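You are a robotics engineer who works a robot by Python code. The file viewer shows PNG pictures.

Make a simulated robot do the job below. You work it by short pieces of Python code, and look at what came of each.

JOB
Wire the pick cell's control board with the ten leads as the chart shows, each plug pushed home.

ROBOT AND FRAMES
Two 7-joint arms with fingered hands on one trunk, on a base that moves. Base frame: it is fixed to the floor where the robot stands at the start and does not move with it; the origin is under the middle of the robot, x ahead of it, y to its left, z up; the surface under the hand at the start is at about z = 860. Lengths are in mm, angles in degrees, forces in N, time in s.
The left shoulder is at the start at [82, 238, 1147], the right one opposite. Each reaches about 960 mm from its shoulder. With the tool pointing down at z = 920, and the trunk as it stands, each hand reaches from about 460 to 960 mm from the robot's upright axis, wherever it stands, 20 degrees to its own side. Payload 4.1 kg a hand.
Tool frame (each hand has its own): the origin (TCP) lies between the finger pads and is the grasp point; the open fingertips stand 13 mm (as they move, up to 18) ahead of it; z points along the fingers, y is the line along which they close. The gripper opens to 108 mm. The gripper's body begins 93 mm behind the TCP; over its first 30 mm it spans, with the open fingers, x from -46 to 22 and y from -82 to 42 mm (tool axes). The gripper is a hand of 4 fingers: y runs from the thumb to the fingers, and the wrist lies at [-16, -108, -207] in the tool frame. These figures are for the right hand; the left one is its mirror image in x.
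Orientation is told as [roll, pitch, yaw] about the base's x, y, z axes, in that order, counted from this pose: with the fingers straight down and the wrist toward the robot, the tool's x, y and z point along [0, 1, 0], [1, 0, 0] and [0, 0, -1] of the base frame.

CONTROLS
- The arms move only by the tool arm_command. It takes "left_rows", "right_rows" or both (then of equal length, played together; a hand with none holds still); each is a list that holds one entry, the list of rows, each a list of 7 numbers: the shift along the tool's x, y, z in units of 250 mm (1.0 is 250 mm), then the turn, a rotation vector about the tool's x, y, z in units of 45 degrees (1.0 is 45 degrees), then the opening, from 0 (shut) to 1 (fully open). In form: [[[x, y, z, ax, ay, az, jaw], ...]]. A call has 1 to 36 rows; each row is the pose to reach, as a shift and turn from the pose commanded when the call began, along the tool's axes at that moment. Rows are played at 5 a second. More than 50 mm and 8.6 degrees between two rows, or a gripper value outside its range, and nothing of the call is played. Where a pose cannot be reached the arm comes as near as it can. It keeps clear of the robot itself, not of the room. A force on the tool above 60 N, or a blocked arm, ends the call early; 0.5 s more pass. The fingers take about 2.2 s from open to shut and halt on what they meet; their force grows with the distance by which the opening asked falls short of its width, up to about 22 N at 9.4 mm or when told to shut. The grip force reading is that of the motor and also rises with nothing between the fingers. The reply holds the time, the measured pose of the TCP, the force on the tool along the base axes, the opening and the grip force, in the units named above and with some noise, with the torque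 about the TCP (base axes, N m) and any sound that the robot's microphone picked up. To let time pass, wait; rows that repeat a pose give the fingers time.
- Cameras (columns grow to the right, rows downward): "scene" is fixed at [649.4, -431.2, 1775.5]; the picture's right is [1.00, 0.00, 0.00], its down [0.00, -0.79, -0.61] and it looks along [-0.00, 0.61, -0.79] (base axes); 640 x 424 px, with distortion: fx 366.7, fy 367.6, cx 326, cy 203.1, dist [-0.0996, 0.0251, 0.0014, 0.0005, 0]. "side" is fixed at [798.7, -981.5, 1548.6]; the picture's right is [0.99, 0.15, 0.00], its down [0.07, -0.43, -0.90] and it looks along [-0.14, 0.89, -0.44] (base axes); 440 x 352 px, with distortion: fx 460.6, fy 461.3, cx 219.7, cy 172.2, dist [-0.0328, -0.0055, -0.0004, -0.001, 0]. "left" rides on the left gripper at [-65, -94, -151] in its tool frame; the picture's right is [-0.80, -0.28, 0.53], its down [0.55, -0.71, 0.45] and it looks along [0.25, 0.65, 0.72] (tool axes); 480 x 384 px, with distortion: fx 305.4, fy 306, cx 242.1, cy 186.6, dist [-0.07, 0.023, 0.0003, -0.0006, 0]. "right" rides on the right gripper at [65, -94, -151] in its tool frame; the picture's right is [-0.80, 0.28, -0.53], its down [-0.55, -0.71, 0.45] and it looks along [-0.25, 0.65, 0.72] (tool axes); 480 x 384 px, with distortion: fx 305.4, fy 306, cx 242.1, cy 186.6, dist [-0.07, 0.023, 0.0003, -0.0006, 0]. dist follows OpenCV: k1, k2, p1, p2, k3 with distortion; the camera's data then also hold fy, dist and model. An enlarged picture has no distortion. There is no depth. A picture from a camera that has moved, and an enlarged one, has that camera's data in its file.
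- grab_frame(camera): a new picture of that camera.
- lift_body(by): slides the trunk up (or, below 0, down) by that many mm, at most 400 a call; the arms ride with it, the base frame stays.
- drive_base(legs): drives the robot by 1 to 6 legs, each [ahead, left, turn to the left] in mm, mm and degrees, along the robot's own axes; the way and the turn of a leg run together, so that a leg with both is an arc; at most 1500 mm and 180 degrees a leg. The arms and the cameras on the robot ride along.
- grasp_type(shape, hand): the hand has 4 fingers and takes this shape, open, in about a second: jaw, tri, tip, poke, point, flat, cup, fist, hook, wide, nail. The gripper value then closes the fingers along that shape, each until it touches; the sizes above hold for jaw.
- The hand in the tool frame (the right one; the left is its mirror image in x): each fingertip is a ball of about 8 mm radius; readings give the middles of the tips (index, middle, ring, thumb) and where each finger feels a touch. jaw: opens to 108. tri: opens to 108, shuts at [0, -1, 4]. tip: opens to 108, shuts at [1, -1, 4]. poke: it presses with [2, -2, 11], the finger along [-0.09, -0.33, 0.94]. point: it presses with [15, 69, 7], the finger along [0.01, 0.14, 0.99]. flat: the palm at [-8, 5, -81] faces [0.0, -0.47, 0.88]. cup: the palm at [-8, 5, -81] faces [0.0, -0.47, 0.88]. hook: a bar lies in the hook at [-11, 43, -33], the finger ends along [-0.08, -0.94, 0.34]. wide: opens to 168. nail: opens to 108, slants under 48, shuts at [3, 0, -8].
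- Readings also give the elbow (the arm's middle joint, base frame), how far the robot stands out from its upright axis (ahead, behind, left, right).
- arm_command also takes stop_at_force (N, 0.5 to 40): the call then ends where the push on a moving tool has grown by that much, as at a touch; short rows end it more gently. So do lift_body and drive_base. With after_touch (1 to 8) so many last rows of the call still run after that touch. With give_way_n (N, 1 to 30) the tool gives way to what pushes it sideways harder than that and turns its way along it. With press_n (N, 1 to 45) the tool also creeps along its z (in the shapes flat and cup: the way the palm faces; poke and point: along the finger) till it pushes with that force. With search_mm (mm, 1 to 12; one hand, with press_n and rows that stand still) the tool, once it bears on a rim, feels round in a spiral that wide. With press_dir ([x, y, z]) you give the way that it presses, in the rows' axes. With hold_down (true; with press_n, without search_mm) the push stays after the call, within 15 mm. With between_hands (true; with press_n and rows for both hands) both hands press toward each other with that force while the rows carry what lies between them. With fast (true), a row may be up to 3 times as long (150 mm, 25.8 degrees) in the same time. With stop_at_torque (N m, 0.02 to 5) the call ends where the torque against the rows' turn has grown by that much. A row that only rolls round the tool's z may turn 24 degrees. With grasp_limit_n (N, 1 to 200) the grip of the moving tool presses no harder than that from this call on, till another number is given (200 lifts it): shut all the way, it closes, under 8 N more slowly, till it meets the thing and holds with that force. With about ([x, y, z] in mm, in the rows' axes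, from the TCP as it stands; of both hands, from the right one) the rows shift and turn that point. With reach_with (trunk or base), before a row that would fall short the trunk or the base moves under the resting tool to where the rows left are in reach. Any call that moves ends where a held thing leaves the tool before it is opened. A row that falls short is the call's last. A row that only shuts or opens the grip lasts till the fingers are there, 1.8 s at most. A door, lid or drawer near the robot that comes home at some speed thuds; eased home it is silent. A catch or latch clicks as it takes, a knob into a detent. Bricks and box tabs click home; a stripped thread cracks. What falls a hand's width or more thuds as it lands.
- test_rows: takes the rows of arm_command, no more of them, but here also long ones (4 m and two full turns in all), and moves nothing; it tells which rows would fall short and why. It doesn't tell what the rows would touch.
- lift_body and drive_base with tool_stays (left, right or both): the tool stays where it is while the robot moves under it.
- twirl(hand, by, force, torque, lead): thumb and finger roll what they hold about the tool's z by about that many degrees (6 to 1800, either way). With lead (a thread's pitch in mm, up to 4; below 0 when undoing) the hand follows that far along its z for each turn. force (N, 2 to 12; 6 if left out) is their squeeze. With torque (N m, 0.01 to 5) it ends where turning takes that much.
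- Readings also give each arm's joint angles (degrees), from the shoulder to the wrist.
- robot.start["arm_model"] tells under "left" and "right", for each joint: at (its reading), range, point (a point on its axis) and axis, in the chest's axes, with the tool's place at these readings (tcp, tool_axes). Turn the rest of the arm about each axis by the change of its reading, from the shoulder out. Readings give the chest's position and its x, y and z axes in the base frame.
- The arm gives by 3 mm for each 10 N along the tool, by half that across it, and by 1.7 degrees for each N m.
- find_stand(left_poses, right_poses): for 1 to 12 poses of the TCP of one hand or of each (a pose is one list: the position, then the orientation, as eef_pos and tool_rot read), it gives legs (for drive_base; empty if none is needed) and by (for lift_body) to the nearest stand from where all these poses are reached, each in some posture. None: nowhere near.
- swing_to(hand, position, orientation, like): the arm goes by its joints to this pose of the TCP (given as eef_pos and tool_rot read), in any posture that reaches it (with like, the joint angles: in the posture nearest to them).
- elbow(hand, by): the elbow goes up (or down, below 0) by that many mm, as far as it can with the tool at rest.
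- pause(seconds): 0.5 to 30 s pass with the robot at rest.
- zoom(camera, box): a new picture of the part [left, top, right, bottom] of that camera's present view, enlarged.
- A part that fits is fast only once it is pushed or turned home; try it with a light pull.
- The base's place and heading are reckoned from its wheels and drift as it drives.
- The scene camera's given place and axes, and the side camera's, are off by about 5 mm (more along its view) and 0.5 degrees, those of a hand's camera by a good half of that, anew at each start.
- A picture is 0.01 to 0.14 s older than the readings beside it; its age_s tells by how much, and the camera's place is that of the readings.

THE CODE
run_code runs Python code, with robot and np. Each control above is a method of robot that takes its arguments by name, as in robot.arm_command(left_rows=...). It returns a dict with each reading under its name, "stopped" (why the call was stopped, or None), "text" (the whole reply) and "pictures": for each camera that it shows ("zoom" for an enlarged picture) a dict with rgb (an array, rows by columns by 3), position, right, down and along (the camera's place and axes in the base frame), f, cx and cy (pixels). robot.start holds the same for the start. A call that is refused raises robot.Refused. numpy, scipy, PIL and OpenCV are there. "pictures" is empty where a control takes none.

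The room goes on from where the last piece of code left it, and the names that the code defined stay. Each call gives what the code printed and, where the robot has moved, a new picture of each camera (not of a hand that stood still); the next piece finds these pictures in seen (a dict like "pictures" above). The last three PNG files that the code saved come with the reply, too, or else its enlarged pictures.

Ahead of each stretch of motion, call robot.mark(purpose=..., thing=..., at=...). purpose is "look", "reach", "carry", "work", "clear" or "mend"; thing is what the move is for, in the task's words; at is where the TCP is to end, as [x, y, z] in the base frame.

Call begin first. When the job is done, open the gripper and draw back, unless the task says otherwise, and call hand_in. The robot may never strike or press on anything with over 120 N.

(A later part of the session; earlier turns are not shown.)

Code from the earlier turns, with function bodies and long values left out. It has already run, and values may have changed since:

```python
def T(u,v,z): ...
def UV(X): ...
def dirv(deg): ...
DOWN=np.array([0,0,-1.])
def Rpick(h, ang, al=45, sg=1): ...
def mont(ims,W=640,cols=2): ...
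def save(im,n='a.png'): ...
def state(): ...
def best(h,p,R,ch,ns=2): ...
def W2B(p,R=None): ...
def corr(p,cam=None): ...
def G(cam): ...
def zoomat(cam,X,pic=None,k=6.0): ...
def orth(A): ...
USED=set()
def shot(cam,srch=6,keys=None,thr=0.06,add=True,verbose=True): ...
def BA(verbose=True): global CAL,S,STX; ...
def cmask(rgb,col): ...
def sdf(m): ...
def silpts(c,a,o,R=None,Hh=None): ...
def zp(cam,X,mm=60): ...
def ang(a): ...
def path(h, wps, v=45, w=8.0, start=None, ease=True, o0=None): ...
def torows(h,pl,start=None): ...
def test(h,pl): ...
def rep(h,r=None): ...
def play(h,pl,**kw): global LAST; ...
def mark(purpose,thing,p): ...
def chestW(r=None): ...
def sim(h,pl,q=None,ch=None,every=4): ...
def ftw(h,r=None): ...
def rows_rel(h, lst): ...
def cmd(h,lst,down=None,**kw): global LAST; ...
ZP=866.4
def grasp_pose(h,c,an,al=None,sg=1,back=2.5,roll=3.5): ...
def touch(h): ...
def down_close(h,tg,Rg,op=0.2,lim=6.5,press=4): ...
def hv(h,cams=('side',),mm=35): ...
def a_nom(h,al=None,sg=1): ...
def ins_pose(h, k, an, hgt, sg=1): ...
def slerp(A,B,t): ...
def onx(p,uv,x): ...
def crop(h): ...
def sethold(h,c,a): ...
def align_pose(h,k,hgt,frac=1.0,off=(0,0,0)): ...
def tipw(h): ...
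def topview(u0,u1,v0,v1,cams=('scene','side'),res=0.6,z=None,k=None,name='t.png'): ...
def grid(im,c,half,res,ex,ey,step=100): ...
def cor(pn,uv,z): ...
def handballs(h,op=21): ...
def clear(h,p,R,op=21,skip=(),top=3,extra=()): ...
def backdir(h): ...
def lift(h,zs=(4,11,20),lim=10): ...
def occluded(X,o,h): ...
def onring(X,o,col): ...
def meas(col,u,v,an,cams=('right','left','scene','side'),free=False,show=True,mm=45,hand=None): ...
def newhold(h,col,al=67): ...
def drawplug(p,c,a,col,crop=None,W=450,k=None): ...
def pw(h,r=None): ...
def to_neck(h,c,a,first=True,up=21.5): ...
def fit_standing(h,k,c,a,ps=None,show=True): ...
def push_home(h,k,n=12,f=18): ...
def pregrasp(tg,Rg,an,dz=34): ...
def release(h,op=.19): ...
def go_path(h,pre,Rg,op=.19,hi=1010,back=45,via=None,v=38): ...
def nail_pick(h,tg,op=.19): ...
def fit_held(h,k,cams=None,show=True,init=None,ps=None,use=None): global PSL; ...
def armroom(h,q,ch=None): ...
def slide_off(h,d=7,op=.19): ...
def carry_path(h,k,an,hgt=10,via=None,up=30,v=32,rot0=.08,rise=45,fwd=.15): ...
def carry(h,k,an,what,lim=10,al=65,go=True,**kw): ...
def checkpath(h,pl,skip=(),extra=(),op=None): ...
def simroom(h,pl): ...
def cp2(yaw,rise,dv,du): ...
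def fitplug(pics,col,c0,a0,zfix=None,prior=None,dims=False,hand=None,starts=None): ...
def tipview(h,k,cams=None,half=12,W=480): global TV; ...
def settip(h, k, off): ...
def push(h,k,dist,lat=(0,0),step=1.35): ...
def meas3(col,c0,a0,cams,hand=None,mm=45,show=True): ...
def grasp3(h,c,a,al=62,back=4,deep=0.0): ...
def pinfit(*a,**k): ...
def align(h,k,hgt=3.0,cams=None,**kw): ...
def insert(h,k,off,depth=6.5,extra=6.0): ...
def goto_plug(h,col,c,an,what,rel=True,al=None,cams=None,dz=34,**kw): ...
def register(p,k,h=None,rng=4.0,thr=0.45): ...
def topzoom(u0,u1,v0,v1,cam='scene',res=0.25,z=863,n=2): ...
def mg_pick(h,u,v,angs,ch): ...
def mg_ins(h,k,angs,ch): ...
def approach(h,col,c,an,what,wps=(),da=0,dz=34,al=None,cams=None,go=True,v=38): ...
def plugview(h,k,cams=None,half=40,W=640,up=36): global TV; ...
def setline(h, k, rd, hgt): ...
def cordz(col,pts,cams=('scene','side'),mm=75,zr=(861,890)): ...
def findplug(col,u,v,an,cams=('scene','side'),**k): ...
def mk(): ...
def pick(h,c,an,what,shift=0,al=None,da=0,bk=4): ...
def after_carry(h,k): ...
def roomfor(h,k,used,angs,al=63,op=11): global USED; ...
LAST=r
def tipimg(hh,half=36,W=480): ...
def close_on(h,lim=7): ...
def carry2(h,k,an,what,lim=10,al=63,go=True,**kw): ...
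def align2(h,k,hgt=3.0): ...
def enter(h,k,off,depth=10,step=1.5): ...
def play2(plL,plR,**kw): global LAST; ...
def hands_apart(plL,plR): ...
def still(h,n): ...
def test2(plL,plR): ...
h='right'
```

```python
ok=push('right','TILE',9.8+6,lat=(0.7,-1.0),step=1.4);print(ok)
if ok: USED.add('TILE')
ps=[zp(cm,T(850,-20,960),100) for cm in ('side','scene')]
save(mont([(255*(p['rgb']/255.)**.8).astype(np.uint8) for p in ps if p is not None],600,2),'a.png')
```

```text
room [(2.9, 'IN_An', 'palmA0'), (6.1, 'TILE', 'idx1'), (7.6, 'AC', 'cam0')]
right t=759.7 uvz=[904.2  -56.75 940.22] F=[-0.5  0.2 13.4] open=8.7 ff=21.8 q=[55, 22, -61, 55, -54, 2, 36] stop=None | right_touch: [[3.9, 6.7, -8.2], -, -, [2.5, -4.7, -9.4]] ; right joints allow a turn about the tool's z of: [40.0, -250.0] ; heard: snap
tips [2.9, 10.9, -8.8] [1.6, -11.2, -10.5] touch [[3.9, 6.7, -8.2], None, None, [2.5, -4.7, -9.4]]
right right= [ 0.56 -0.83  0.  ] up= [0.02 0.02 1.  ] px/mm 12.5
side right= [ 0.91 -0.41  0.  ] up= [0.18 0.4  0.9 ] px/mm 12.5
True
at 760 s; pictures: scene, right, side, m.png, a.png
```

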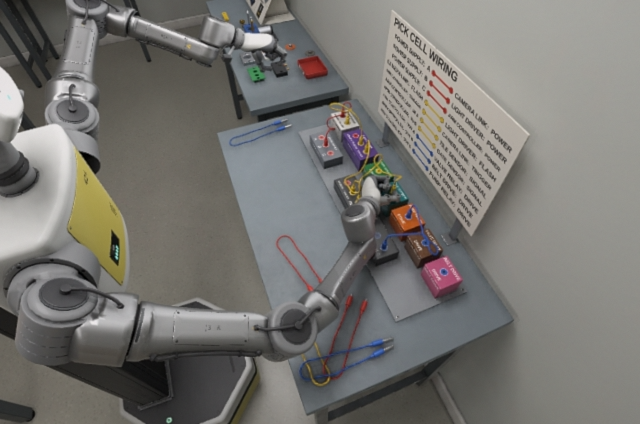

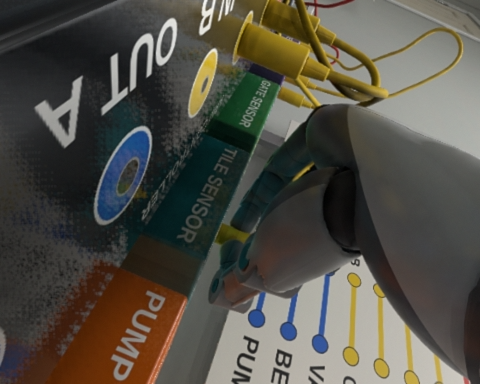

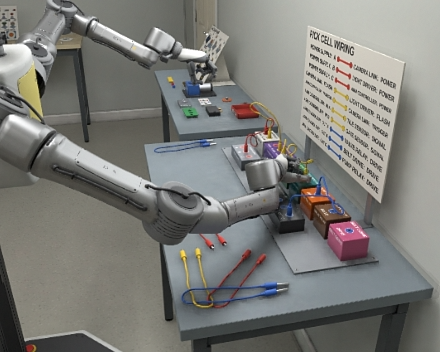

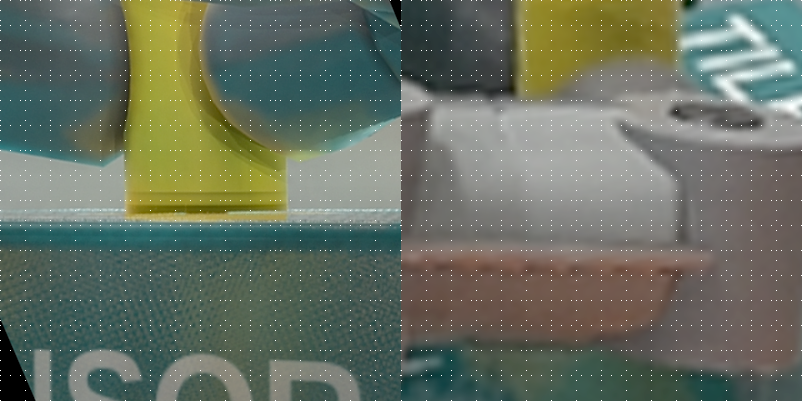

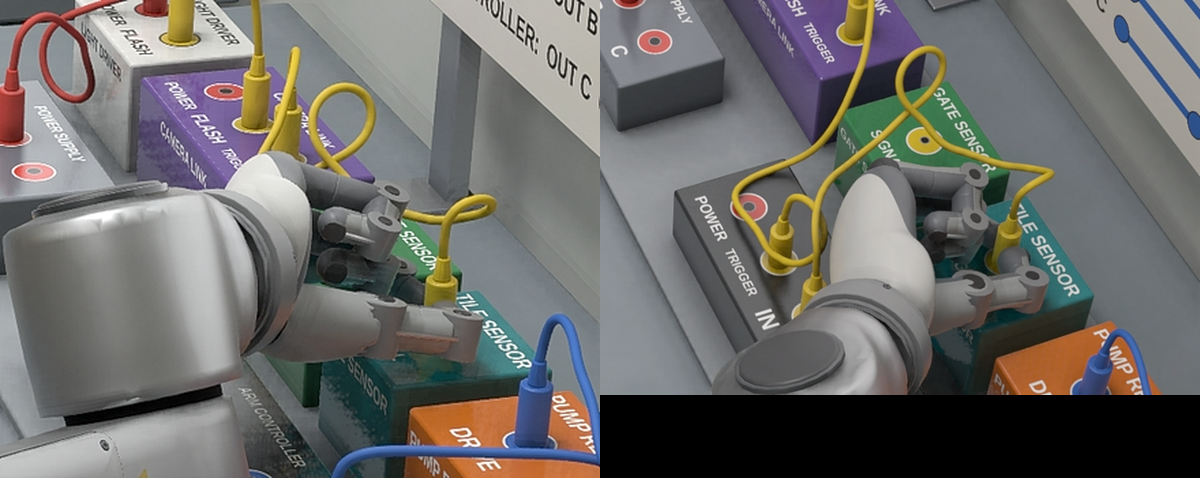

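```python
release('right');q0,Qs=pw('right');Rw=Rpick('right',45,72)
plR=path('right',[(q0+backdir('right')*30+[0,0,35],Qs,.19),(T(790,-110,1050),slerp(Qs,Rw,.12),.19),(T(690,-330,1100),slerp(Qs,Rw,.45),.19),(T(640,-490,1080),slerp(Qs,Rw,.7),.19)],v=38,w=8,o0=.19)
cr,anr=meas('R',570,-234,-79,cams=('scene','side'),show=False)
tg,Rg=grasp_pose('left',cr,anr,roll=1.0,back=4);pre=pregrasp(tg,Rg,anr,34);p0,Rs=pw('left')
plL=still('left',5)+path('left',[(T(640,120,1060),slerp(Rs,Rg,.55),.19),(pre+T(5,25,36),slerp(Rs,Rg,.96),.19),(pre,Rg,.19)],v=40,w=8)
def room_only(h,pl,op=21):
    w=min((clear(h,p,R,op,top=1)[0],i) for i,(p,R,o) in enumerate(pl));print(h,'rows',len(pl),'room',w);return w[0][0]>1
ok=room_only('right',plR)&room_only('left',plL);aL=simroom('left',plL);aR=simroom('right',plR);d=hands_apart(plL,plR);ok2=test2(plL,plR)
if ok and ok2 and min(aL,aR)>15 and d>60:
    mark('reach','red lead, first plug',pre);r=play2(plL,plR)
    cr,anr=meas('R',*UV(cr)[:2],anr,cams=('left',),hand='left')
    meas('R',*UV(cr)[:2],anr,cams=('scene','side'),hand='left',show=False)
```

```text
right t=761.4 uvz=[905.25 -57.37 938.02] F=[ 0.2 -0.1  0.3] open=20.6 ff=0.0 q=[56, 23, -62, 55, -54, 2, 37] stop=None | right joints allow a turn about the tool's z of: [40.0, -250.0]
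plug [ 571.54 -237.54  866.4 ] ang -76.1 az 0.00 {'scene': '24/52', 'side': '37/52'}
right rows 18 room ((7.0, 'TILE', 'th0'), 0)
left rows 25 room ((38.7, 'table', 'th1'), 24)
arm room ((147, 'table'), 24, 27, 0) least margin 4 end q [ 62  21 -90 117  13 -87 137]
arm room ((69, 'AC'), 0, 50, 0) least margin 8 end q [ 59  99 -84 134   5 -54 103]
hands apart 164 23
['every row is in reach']
left t=767.4 uvz=[ 567.52 -209.8   898.7 ] F=[0.7 0.7 0. ] open=21.7 ff=0.1 q=[62, 22, -91, 117, 13, -86, 138] stop=None | left joints allow a turn about the tool's z of: [360.0, -60.0] ; right joints allow a turn about the tool's z of: [90.0, -40.0]
right t=767.4 uvz=[ 638.83 -489.69 1079.4 ] F=[ 0.4 -0.6  0.3] open=21.6 ff=0.0 q=[56, 99, -81, 135, 6, -55, 102] stop=None | left joints allow a turn about the tool's z of: [360.0, -60.0] ; right joints allow a turn about the tool's z of: [90.0, -40.0]
plug [ 566.7  -235.43  866.39] ang -75.3 az -0.00 {'left': '45/45'}
plug [ 571.72 -237.77  866.39] ang -75.9 az -0.00 {'scene': '49/52', 'side': '42/52'}
at 767 s; pictures: scene, right, left, side, m.png
```

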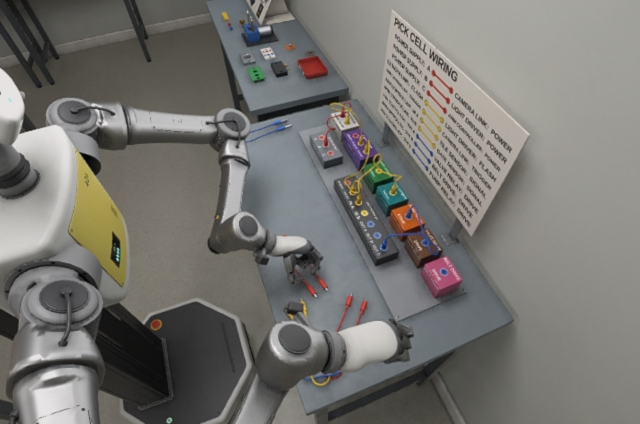

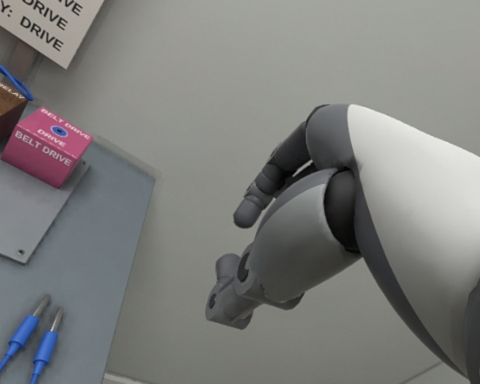

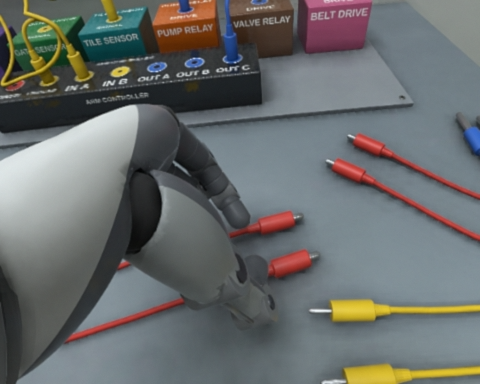

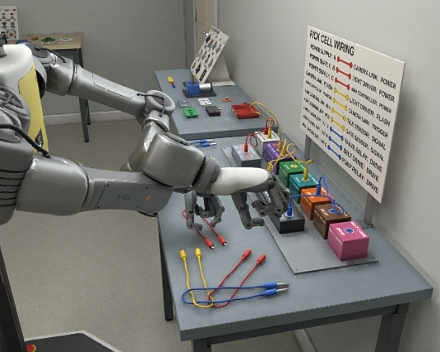

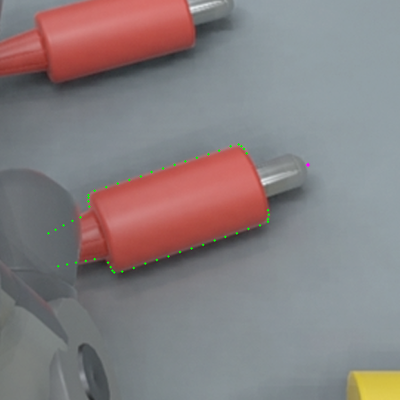

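```python
def pick(h,c,an,what,shift=0,al=None,da=0,bk=4,slide=0):
    tg,Rg=grasp_pose(h,c,an+da,al=al,roll=1.0,back=0);tg=tg-dirv(an)*bk-Rg[:,1]*shift
    y=Rg[:,1]*[1,1,0];sl=-y/np.linalg.norm(y)*slide
    print('room',clear(h,tg+sl,Rg));mark('reach',what,tg+sl)
    p0,Rs=pw(h);op=.19
    w=[(tg+[0,0,15]+(p0-tg)*[.1,.1,0],Rg,op),(tg+[0,0,3],Rg,op)] if not slide else [(tg+[0,0,17]+(p0-tg)*[.1,.1,0],Rg,op),(tg+[0,0,5.5],Rg,op),(tg+sl*.8+[0,0,2.5],Rg,op)]
    pl=path(h,w,v=12 if not slide else 8,w=5,ease=False)
    rm=min(clear(h,p,R,top=1)[0] for p,R,o in pl);print('path room',rm)
    if rm[0]<0.5: print('NOT MOVED');return False
    tg=tg+sl
    r=play(h,pl);e=tg-pw(h)[0];print('err',UV(e));f=0.5 if np.hypot(e[0],e[1])>1.5 else 0
    r=cmd(h,[((e[0]*f,e[1]*f,min(e[2],0)*.5),op)]+[((e[0]*f,e[1]*f,min(e[2],0)*.8-.5),op)]*3,down=DOWN,press_n=3.5);touch(h);e=tg-pw(h)[0];print('err',UV(e))
    t=r.get(h+'_touch') or []
    if e[2]<-1.8: print('NOT DOWN');return False
    return close_on(h)
h='left';cr=T(568,-236,ZP)
ok=pick(h,cr,-75.5,'red lead, first plug',shift=4,slide=5,al=62,da=-9,bk=4.5);print(ok);hv(h)
```

```text
room [(4.8, 'table', 'th1'), (133.6, 'plate', 'idx2'), (150.0, 'AC', 'idx2')]
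path room (7.3, 'table', 'th1')
left t=768.9 uvz=[ 560.07 -237.04  865.8 ] F=[0.2 0.7 0.7] open=21.7 ff=0.1 q=[62, 21, -94, 112, 11, -77, 134] stop=None | left joints allow a turn about the tool's z of: [360.0, -70.0]
err [-1.75  2.36 -2.68]
left t=770.0 uvz=[ 558.89 -235.08  861.8 ] F=[0.2 0.3 4.5] open=22.1 ff=0.0 q=[61, 20, -94, 112, 10, -76, 134] stop=None | left_mean force: [-0.14, 0.71, 3.44] ; left_touch: [[3.1, 13.3, -0.6], -, -, [5.4, -13.1, -0.7]] ; right_mean force: [-0.19, -0.05, 0.01] ; left joints allow a turn about the tool's z of: [360.0, -70.0]
tips [-1.4, 18.7, -7.5] [0.2, -18.4, -8.8] touch [[3.1, 13.3, -0.6], None, None, [5.4, -13.1, -0.7]]
err [-0.57  0.4   1.32]
left t=771.5 uvz=[ 558.19 -235.24  861.3 ] F=[0.  0.7 1.3] open=10.4 ff=2.4 q=[61, 20, -94, 112, 10, -76, 134] stop=None | left_mean force: [0.32, 0.26, 2.44] ; left_touch: [[-2.0, 6.7, -6.4], -, -, [0.2, -6.8, -6.9]] ; right_mean force: [-0.08, -0.28, 0.41] ; left joints allow a turn about the tool's z of: [360.0, -70.0]
tips [-3.3, 12.0, -7.8] [-2.3, -11.9, -8.3] touch [[-2.0, 6.7, -6.4], None, None, [0.2, -6.8, -6.9]]
True
at 771 s; pictures: scene, left, side, h.png
```

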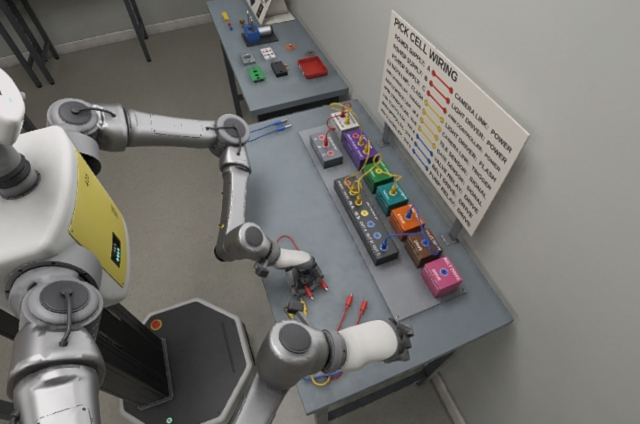

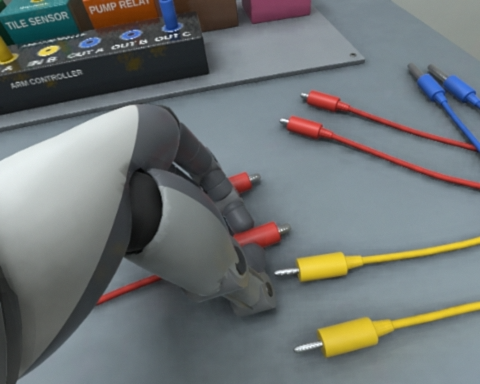

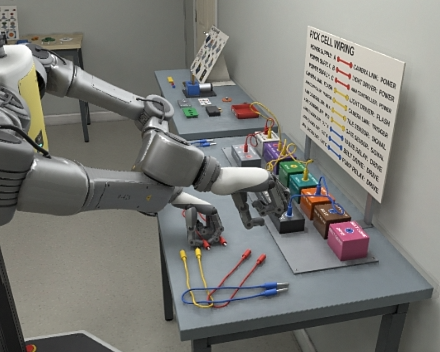

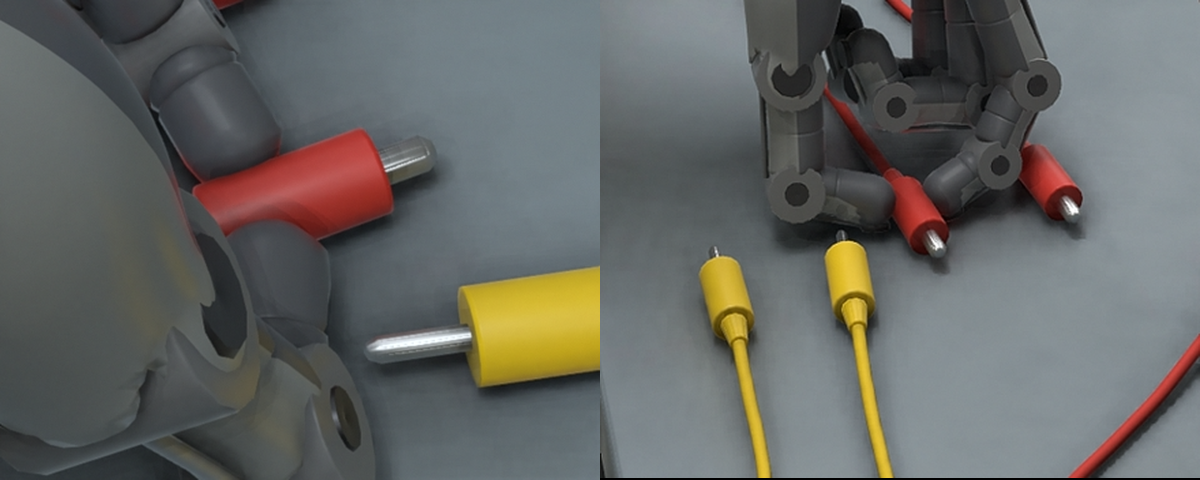

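```python
for a in (-20,-10,0):
    newhold(h,'R',63);p,R=ins_pose(h,'PS_A',a,-10);print(a,clear(h,p,R,op=11,top=3),round(best(h,p,R,chestW())[0]))
carry2(h,'PS_A',-9,'red lead',via=(655,130),up=40,v=32,fwd=.08,rise=55,lim=12)
```

```text
-20 [(8.3, 'PS', 'th0'), (15.5, 'PS_B', 'idx1'), (19.1, 'PS_Bn', 'idx1')] 60
-10 [(8.3, 'PS', 'th0'), (10.1, 'PS_B', 'idx1'), (13.7, 'PS_Bn', 'idx1')] 70
0 [(4.7, 'PS_B', 'idx1'), (7.5, 'PS_Bn', 'mid1'), (8.3, 'PS', 'th0')] 66
rows 23 least room [((13.9, 'PS_Bn', 'idx1'), 22), ((15.9, 'PS_Bn', 'idx0'), 21)] | every row is in reach
arm room ((106, 'table'), 24, 63, 0) least margin 13 end q [ 26  48 -20  65 -56  49  29]
left t=777.1 uvz=[799.28 268.86 943.  ] F=[-0.5  0.2 -0.1] open=8.4 ff=5.3 q=[27, 50, -23, 67, -53, 48, 29] stop=None | left_touch: [[-2.0, 7.8, -6.9], -, -, [-1.7, -5.3, -7.4]] ; left joints allow a turn about the tool's z of: [170.0, -140.0]
tips [-3.3, 11.2, -8.2] [-2.3, -11.9, -8.3] touch [[-2.0, 7.8, -6.9], None, None, [-1.7, -5.3, -7.4]]
reg [-1.44 -1.63 -0.17] 0.05799552176750234
tip expected [ 0.74 -2.25 11.95]
left right= [-0.64 -0.77  0.  ] px/mm 10.0
side right= [ 0.96 -0.27 -0.  ] px/mm 10.0
at 777 s; pictures: scene, left, side, m.png
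```

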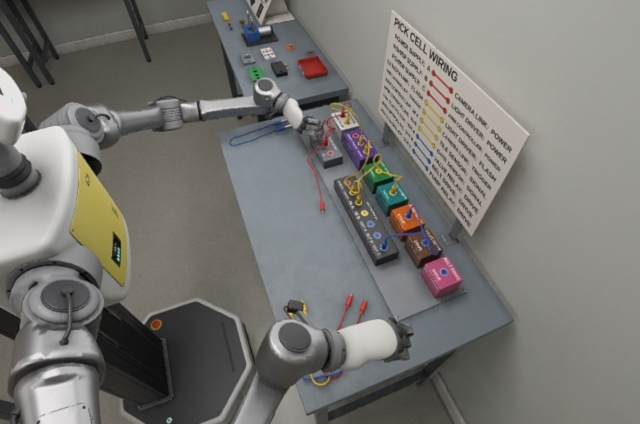

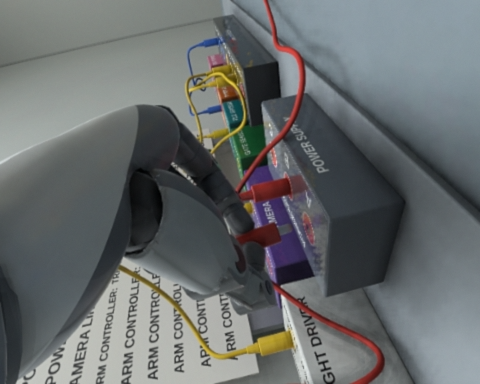

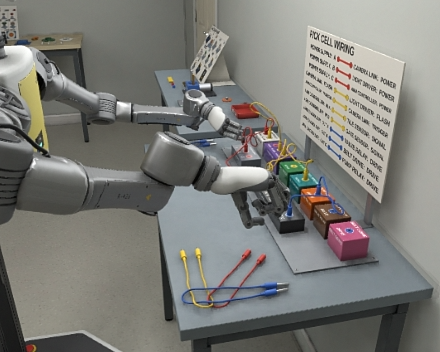

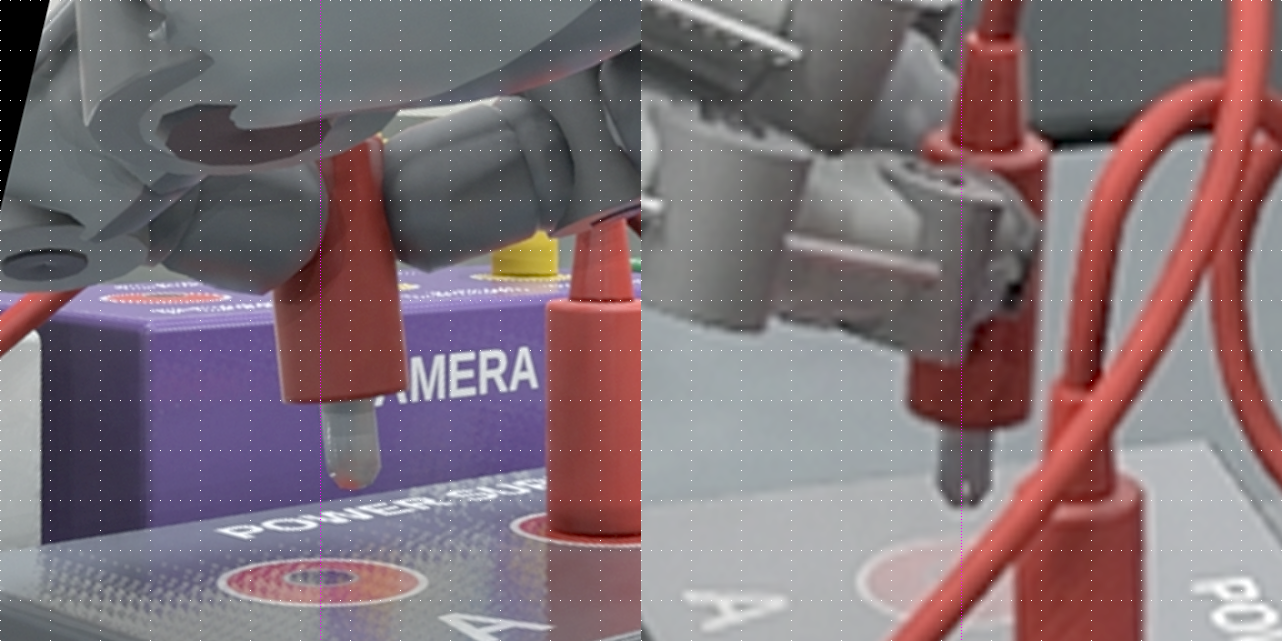

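```python
setline('left','PS_A',{'left':(3.4,5.7),'side':(0.0,-3.9)},9.0)
align2('left','PS_A',2.8)
```

```text
tip [-0.99 -3.6   9.  ] tilt [-4.94 -3.29] held [-5.76 -1.63 -0.78] [-0.92 -0.01  0.38]
room [(13.5, 'PS_B', 'idx1'), (13.8, 'PS_Bn', 'idx1')]
left t=778.8 uvz=[795.52 268.75 934.53] F=[-1.   0.1  0.5] open=8.6 ff=6.0 q=[25, 49, -22, 69, -54, 45, 23] stop=None | left_touch: [[-1.6, 7.2, -6.5], -, -, [-0.1, -5.5, -7.4]] ; left joints allow a turn about the tool's z of: [160.0, -130.0]
tips [-3.3, 11.2, -8.2] [-2.2, -10.6, -9.3] touch [[-1.6, 7.2, -6.5], None, None, [-0.1, -5.5, -7.4]]
reg [-1.21 -1.12 -1.27] 0.08861684631670919
tip expected [-0.78  0.15 -0.65]
left right= [-0.63 -0.77  0.  ] px/mm 12.8
side right= [ 0.96 -0.27 -0.  ] px/mm 12.8
at 779 s; pictures: scene, left, side, m.png
```

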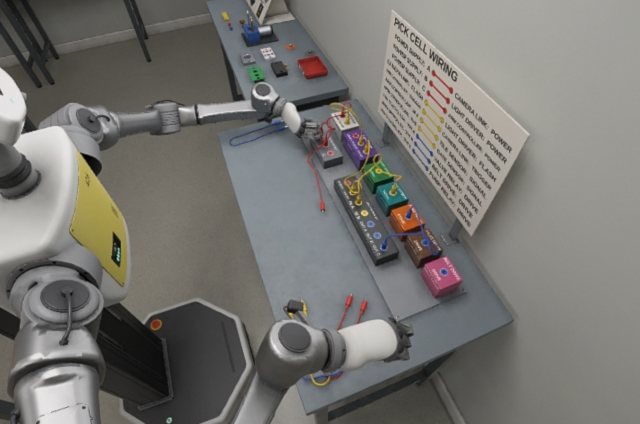

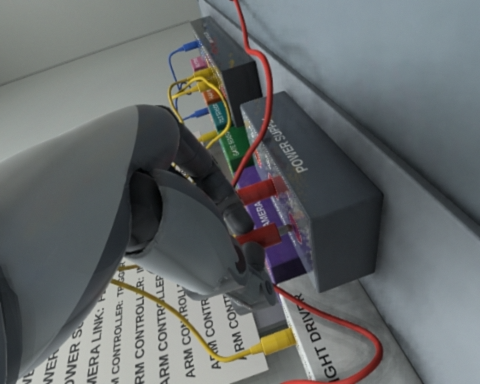

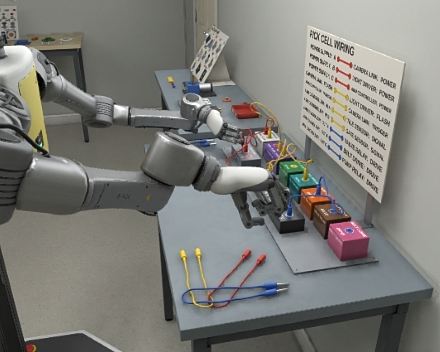

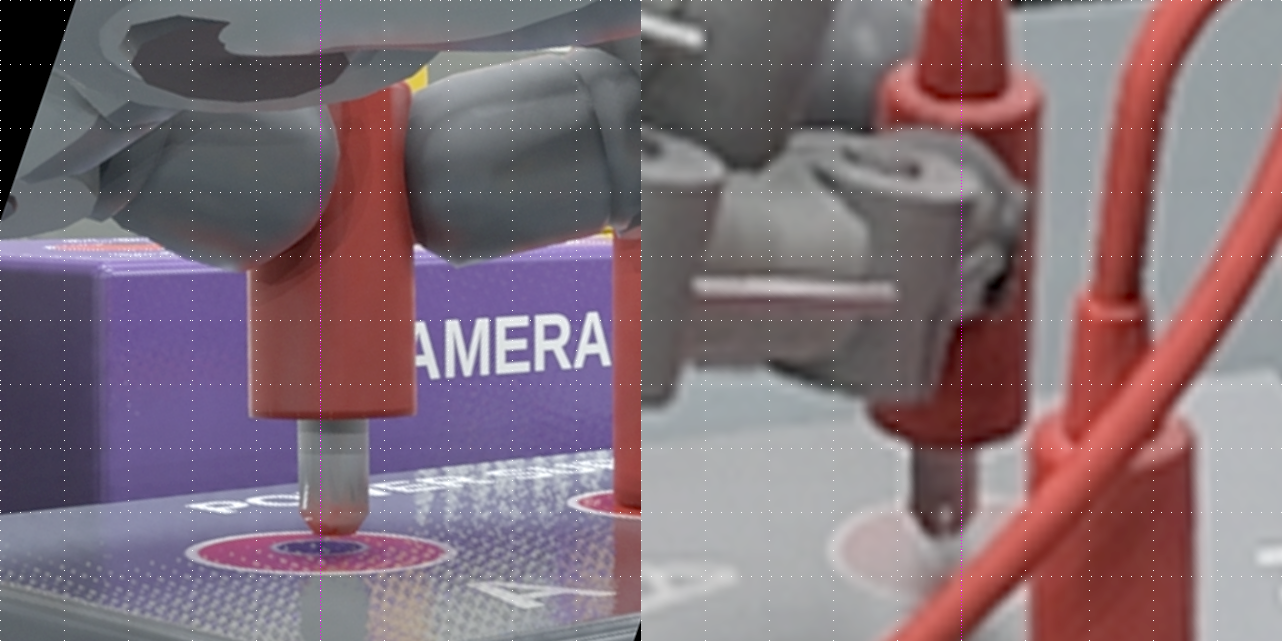

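```python
r=enter('left','PS_A',(-1.75,0.0,1.0),depth=5.5)
```

```text
left t=780.7 uvz=[795.32 268.8  930.07] F=[-0.4  0.   2.8] open=7.2 ff=11.2 q=[25, 48, -22, 68, -54, 45, 22] stop=None | left_touch: [[-1.3, 7.2, -4.9], -, -, [0.4, -4.6, -4.5]] ; left joints allow a turn about the tool's z of: [160.0, -130.0]
tips [-3.3, 11.2, -8.2] [-2.2, -10.6, -9.3] touch [[-1.3, 7.2, -4.9], None, None, [0.4, -4.6, -4.5]]
tip expected [-1.13 -0.37 -4.01]
left right= [-0.63 -0.78  0.  ] px/mm 12.8
side right= [ 0.96 -0.27 -0.  ] px/mm 12.8
at 781 s; pictures: scene, left, side, m.png
```

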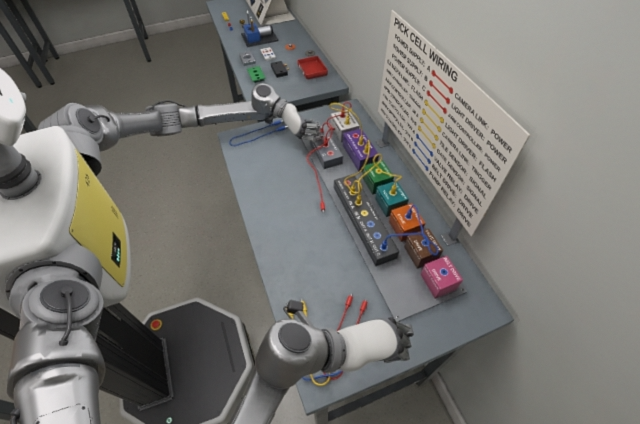

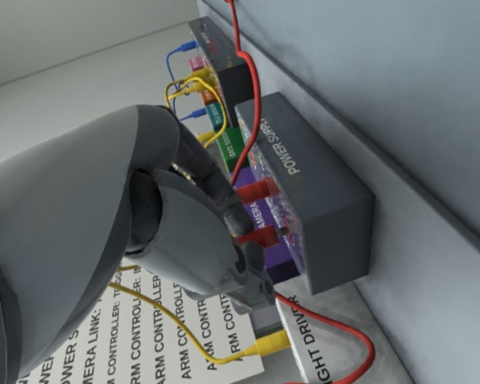

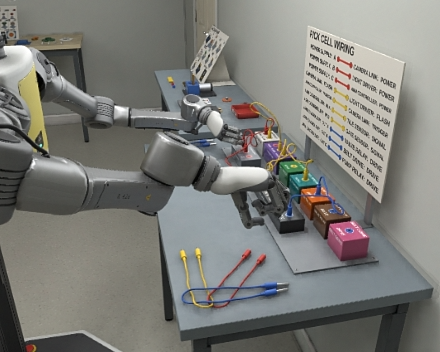

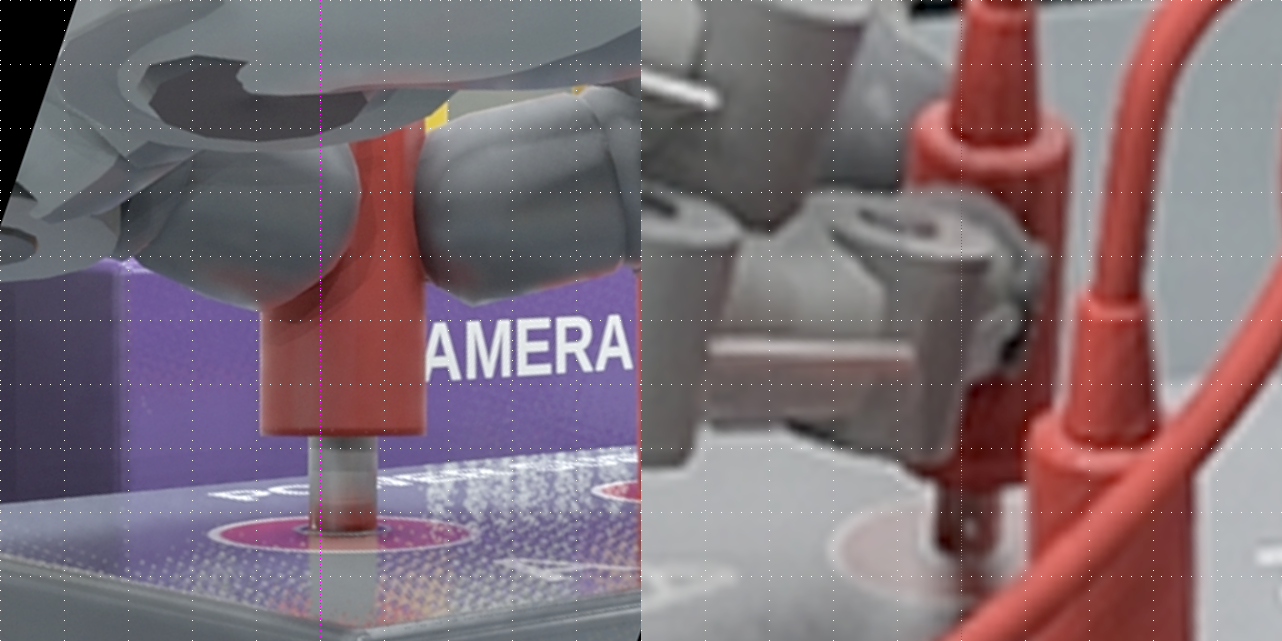

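```python
ok=push('left','PS_A',7.4+6.5,lat=(0,0),step=1.3);print(ok)
if ok: USED.add('PS_A')
topview(560,860,-80,330,cams=('scene',),res=0.55)
```

```text
room [(9.1, 'PS', 'idx0'), (10.9, 'PS_B', 'idx1'), (14.9, 'PS_Bn', 'idx1')]
left t=783.8 uvz=[796.91 269.05 921.97] F=[-2.6  0.7 15.6] open=6.1 ff=22.0 q=[25, 47, -22, 66, -54, 46, 20] stop=None | left_touch: [[-0.1, 5.9, -3.6], -, -, [-0.2, -5.4, -4.8]] ; left joints allow a turn about the tool's z of: [160.0, -130.0] ; heard: snap
tips [-3.6, 9.9, -7.6] [-1.8, -10.2, -9.0] touch [[-0.1, 5.9, -3.6], None, None, [-0.2, -5.4, -4.8]]
left right= [-0.64 -0.77  0.  ] up= [ 0.07 -0.06  1.  ] px/mm 12.5
side right= [ 0.96 -0.27 -0.  ] up= [0.1  0.37 0.92] px/mm 12.5
True
at 784 s; pictures: scene, left, side, m.png, t.png
```

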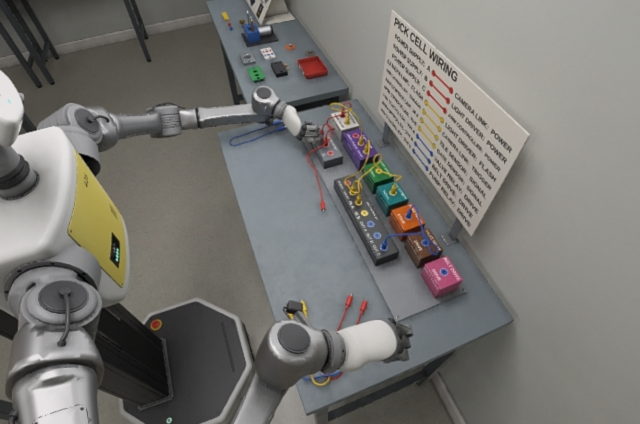

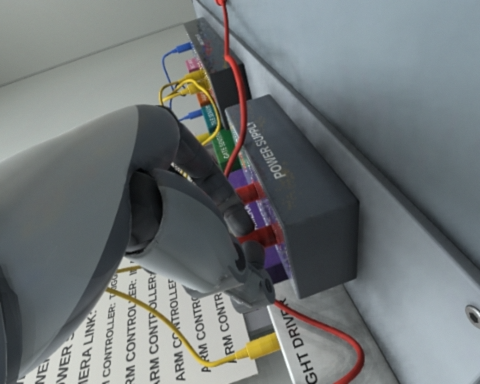

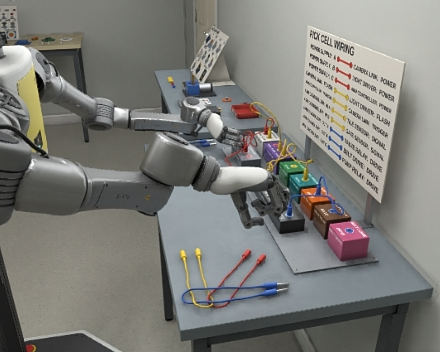

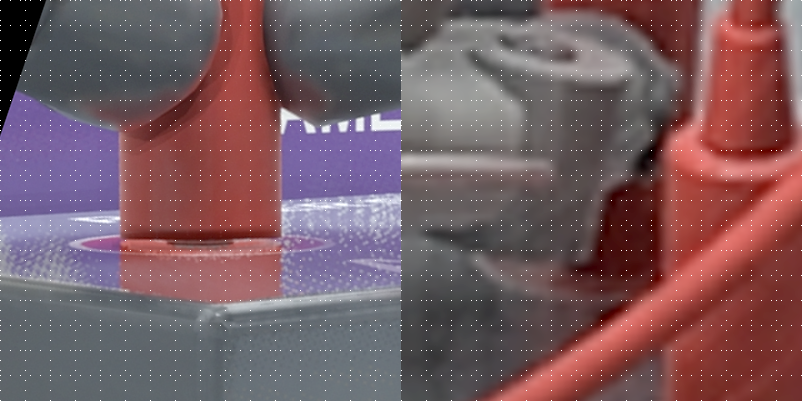

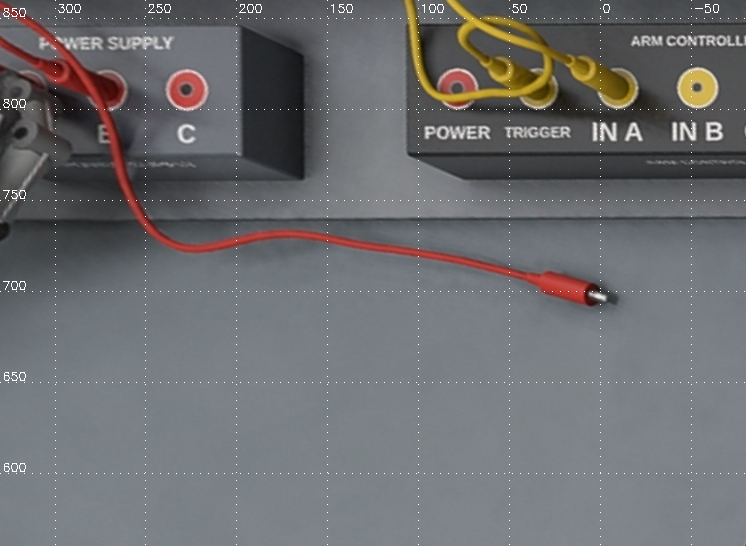

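```python
h='left';cr,anr=meas('R',701,18,-105,cams=('scene','side'),show=False,free=True)
for da in (0,5,10,15): print(da,clear(h,*grasp_pose(h,cr,anr+da,roll=1,back=4)))
def goto2(h,col,c,an,what,da=0,wps=(),back=45,up=25,v=38,poff=(0,0,0),go=True):
    tg,Rg=grasp_pose(h,c,an+da,roll=1.0,back=4);pre=pregrasp(tg,Rg,an+da,34)+T(*poff)
    def mk():
        p0,Rs=pw(h);w=[(p0+backdir(h)*back+[0,0,up],Rs,.19)]+[(T(*x[:3]),slerp(Rs,Rg,x[3]),.19) for x in wps]
        return path(h,w+[(pre+[0,0,30]+(w[-1][0]-pre)*[.1,.1,0],slerp(Rs,Rg,.96),.19),(pre,Rg,.19)],v=v,w=8,o0=.19)
    pl=mk();ok=checkpath(h,pl[1:]);ar=simroom(h,pl)
    if not(go and ok and ar>15): print('NOT MOVED');return c,an
    release(h);mark('reach',what,pre);r=play(h,mk())
    return meas(col,*UV(c)[:2],an,cams=(h,),hand=h)
cr2,anr2=goto2(h,'R',cr,anr,'red lead, second plug',da=8,wps=[(680,170,1010,.55)],poff=(-8,0,0))
```

```text
plug [712.87  46.09 822.86] ang -104.8 az -0.15 {'scene': '50/52'}
0 [(-8.9, 'AC', 'idx2'), (-0.4, 'plate', 'idx0'), (4.7, 'table', 'th1')]
5 [(-8.4, 'AC', 'idx2'), (-0.4, 'plate', 'idx0'), (4.7, 'table', 'th1')]
10 [(-7.5, 'AC', 'idx2'), (-0.3, 'plate', 'idx0'), (4.7, 'table', 'th1')]
15 [(-6.3, 'AC', 'idx2'), (-0.1, 'plate', 'idx0'), (4.7, 'table', 'th1')]
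rows 18 least room [((12.2, 'AC', 'idx1'), 17), ((20.0, 'AC', 'idx1'), 16)] | every row is in reach
arm room ((43, 'table'), 18, 3, 0) least margin 3 end q [  29   -4   30   94 -157   92  169]
left t=785.5 uvz=[797.01 268.47 921.67] F=[-0.1  0.1  0.8] open=22.1 ff=0.0 q=[24, 48, -22, 67, -54, 45, 21] stop=None | left joints allow a turn about the tool's z of: [160.0, -130.0]
left t=789.8 uvz=[704.03  72.44 896.2 ] F=[-0.3 -0.1 -0.3] open=21.9 ff=0.0 q=[26, -1, 25, 95, -154, 91, 173] stop=None | left joints allow a turn about the tool's z of: [360.0, 0.0]
plug [698.33  16.77 866.39] ang -105.3 az -0.00 {'left': '52/52'}
at 790 s; pictures: scene, left, side, m.png
```

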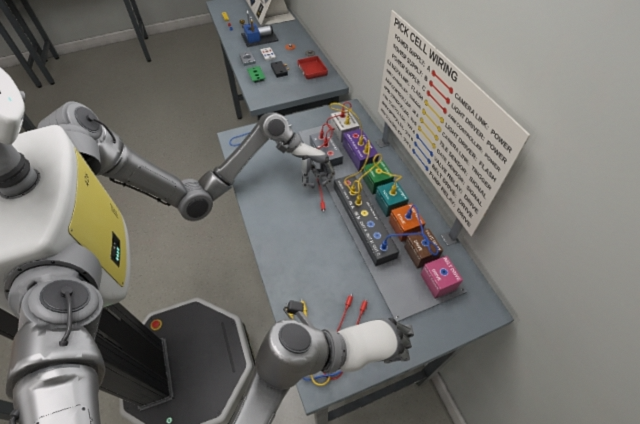

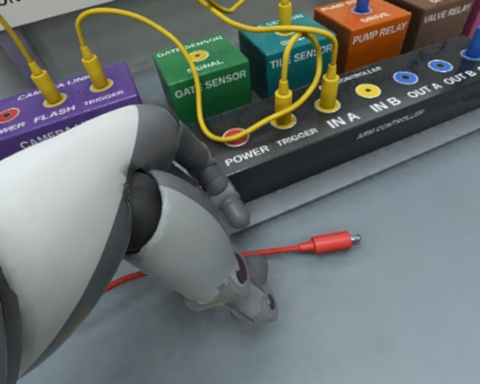

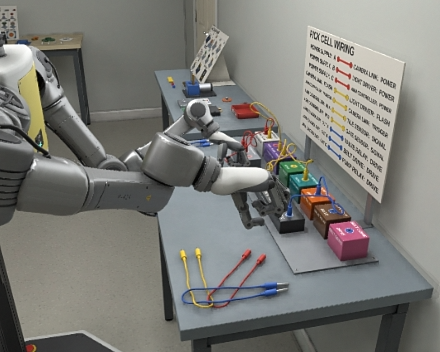

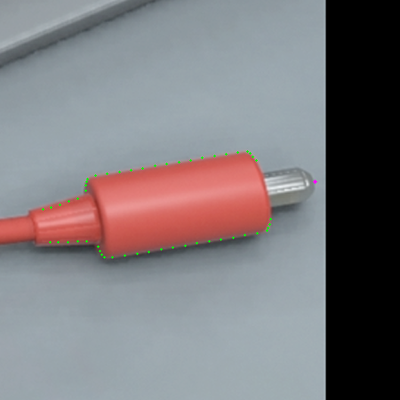

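```python
cr,anr=cr2,anr2
print(robot.start['arm_model']['left'] if False else [j['range'] for j in robot.start['arm_model']['left']['joints']] if 'joints' in robot.start['arm_model']['left'] else robot.start['arm_model']['left'].keys())
for da in (0,6,12):
    tg,Rg=grasp_pose(h,cr,anr+da,roll=1,back=0);tg=tg-dirv(anr)*4-Rg[:,1]*2;p0,Rs=pw(h)
    pl=path(h,[(tg+[0,0,15]+(p0-tg)*[.1,.1,0],Rg,.19),(tg,Rg,.19)],v=12,w=5,ease=False)
    print(da,clear(h,tg,Rg));checkpath(h,pl);simroom(h,pl)
print(armroom(h,LAST['left_joint angles']),LAST['left_elbow'])
for a in (-20,-10,0,10):
    newhold(h,'R',63);p,R=ins_pose(h,'CL_P',a,-10);print(a,clear(h,p,R,op=11,top=3),round(best(h,p,R,chestW())[0]))
```

```text
dict_keys(['at', 'range', 'point', 'axis', 'slides', 'tcp', 'tool_axes', '_ax', '_pt', '_R'])
0 [(4.7, 'table', 'th1'), (5.6, 'plate', 'ring1'), (6.1, 'AC', 'ring0')]
rows 6 least room [((4.7, 'table', 'th1'), 5), ((9.3, 'AC', 'ring0'), 4)] | every row is in reach
arm room ((34, 'table'), 5, 9, 0) least margin 3 end q [  27   -6   25   90 -155   89  163]
6 [(4.7, 'table', 'th1'), (6.7, 'plate', 'ring1'), (7.8, 'AC', 'idx2')]
rows 6 least room [((4.7, 'table', 'th1'), 5), ((10.5, 'AC', 'idx2'), 4)] | every row is in reach
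arm room ((38, 'table'), 5, 5, 0) least margin 3 end q [  25   -9   26   93 -159   88  167]
12 [(4.7, 'table', 'th1'), (8.6, 'AC', 'idx2'), (8.7, 'plate', 'mid1')]
rows 6 least room [((4.7, 'table', 'th1'), 5), ((11.2, 'AC', 'idx2'), 4)] | every row is in reach
arm room ((37, 'table'), 5, 3, 13) least margin 3 end q [  23  -11   27   96 -161   85  169]
((43, 'table'), array([321., 149., 913.])) [242.7, 253.2, 911.4]
-20 [(8.3, 'CL', 'th0'), (10.4, 'LD', 'th1'), (13.9, 'LD_F', 'th1')] 31
-10 [(8.3, 'CL', 'th0'), (10.1, 'CL_F', 'idx1'), (10.3, 'LD', 'th1')] 50
0 [(4.7, 'CL_F', 'idx1'), (7.5, 'CL_Fn', 'mid1'), (8.3, 'CL', 'th0')] 59
10 [(-0.2, 'CL_F', 'idx1'), (1.5, 'CL_Fn', 'mid1'), (8.3, 'CL', 'th0')] 68
at 790 s; pictures: scene, side
```

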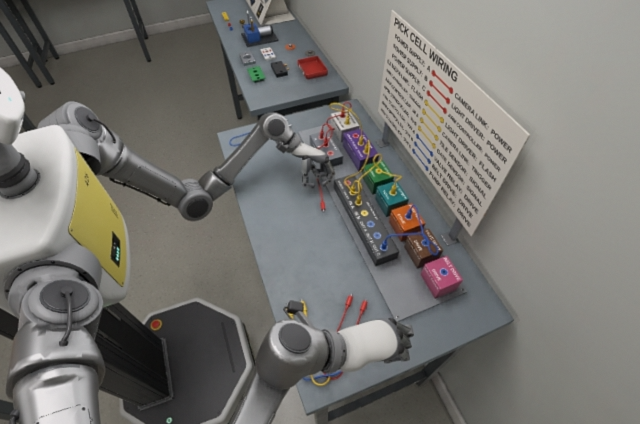

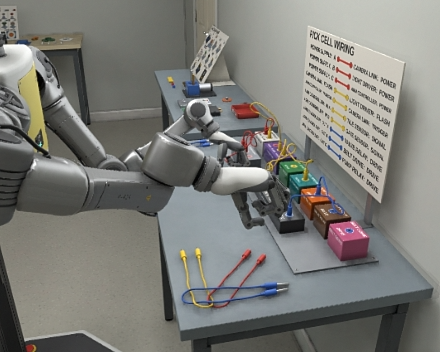

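```python
ok=pick(h,cr+T(1,0,0),anr,'red lead, second plug',shift=2,al=62,da=0,bk=4);print(ok);hv(h,cams=('scene',))
if ok: carry2(h,'CL_P',-9,'red lead',via=(770,140),up=80,v=28,fwd=0.0,rise=65,rot0=.05,lim=12,go=False)
```

```text
room [(4.7, 'table', 'th1'), (5.2, 'AC', 'ring0'), (5.5, 'plate', 'ring1')]
path room (6.3, 'AC', 'ring0')
left t=791.5 uvz=[700.33  19.77 868.4 ] F=[-4.7 -1.2  2. ] open=20.9 ff=0.1 q=[26, -1, 18, 89, -150, 86, 169] stop=None | left_touch: [[-0.7, 55.4, -41.1], -, -, -] ; left joints allow a turn about the tool's z of: [120.0, -10.0]
err [-2.26 -0.8  -5.32]
left t=792.5 uvz=[699.1   17.13 863.5 ] F=[-3.2 -1.3  1.3] open=21.0 ff=0.1 q=[25, -1, 18, 89, -150, 86, 169] stop=None | left_mean force: [-2.17, -0.95, 0.62] ; left_touch: [[-0.8, 54.8, -41.4], -, -, -] ; right_mean force: [0.01, -0.13, -0.37] ; left joints allow a turn about the tool's z of: [120.0, -10.0]
tips [-1.6, 18.9, -6.9] [-0.1, -19.7, -9.4] touch [[-0.8, 54.8, -41.4], None, None, None]
err [-1.04  1.84 -0.42]
left t=794.7 uvz=[699.09  18.21 862.1 ] F=[0.7 0.2 2.7] open=8.6 ff=6.9 q=[25, -1, 18, 89, -150, 86, 169] stop=None | left_mean force: [0.06, -0.06, 3.93] ; left_touch: [[-1.6, 4.8, -5.6], -, -, [-1.5, -7.7, -8.1]] ; right_mean force: [0.08, 0.12, -0.1] ; left joints allow a turn about the tool's z of: [110.0, -10.0]
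tips [-3.3, 10.2, -7.4] [-2.3, -12.8, -9.0] touch [[-1.6, 4.8, -5.6], None, None, [-1.5, -7.7, -8.1]]
True
rows 19 least room [((9.0, 'AC', 'mid1'), 0), ((13.9, 'CL_Fn', 'idx1'), 18)] | every row is in reach
arm room ((32, 'table'), 0, 3, 0) least margin 3 end q [  45   22   22   42 -105   71   29]
NOT MOVED
at 795 s; pictures: scene, left, side, h.png
```

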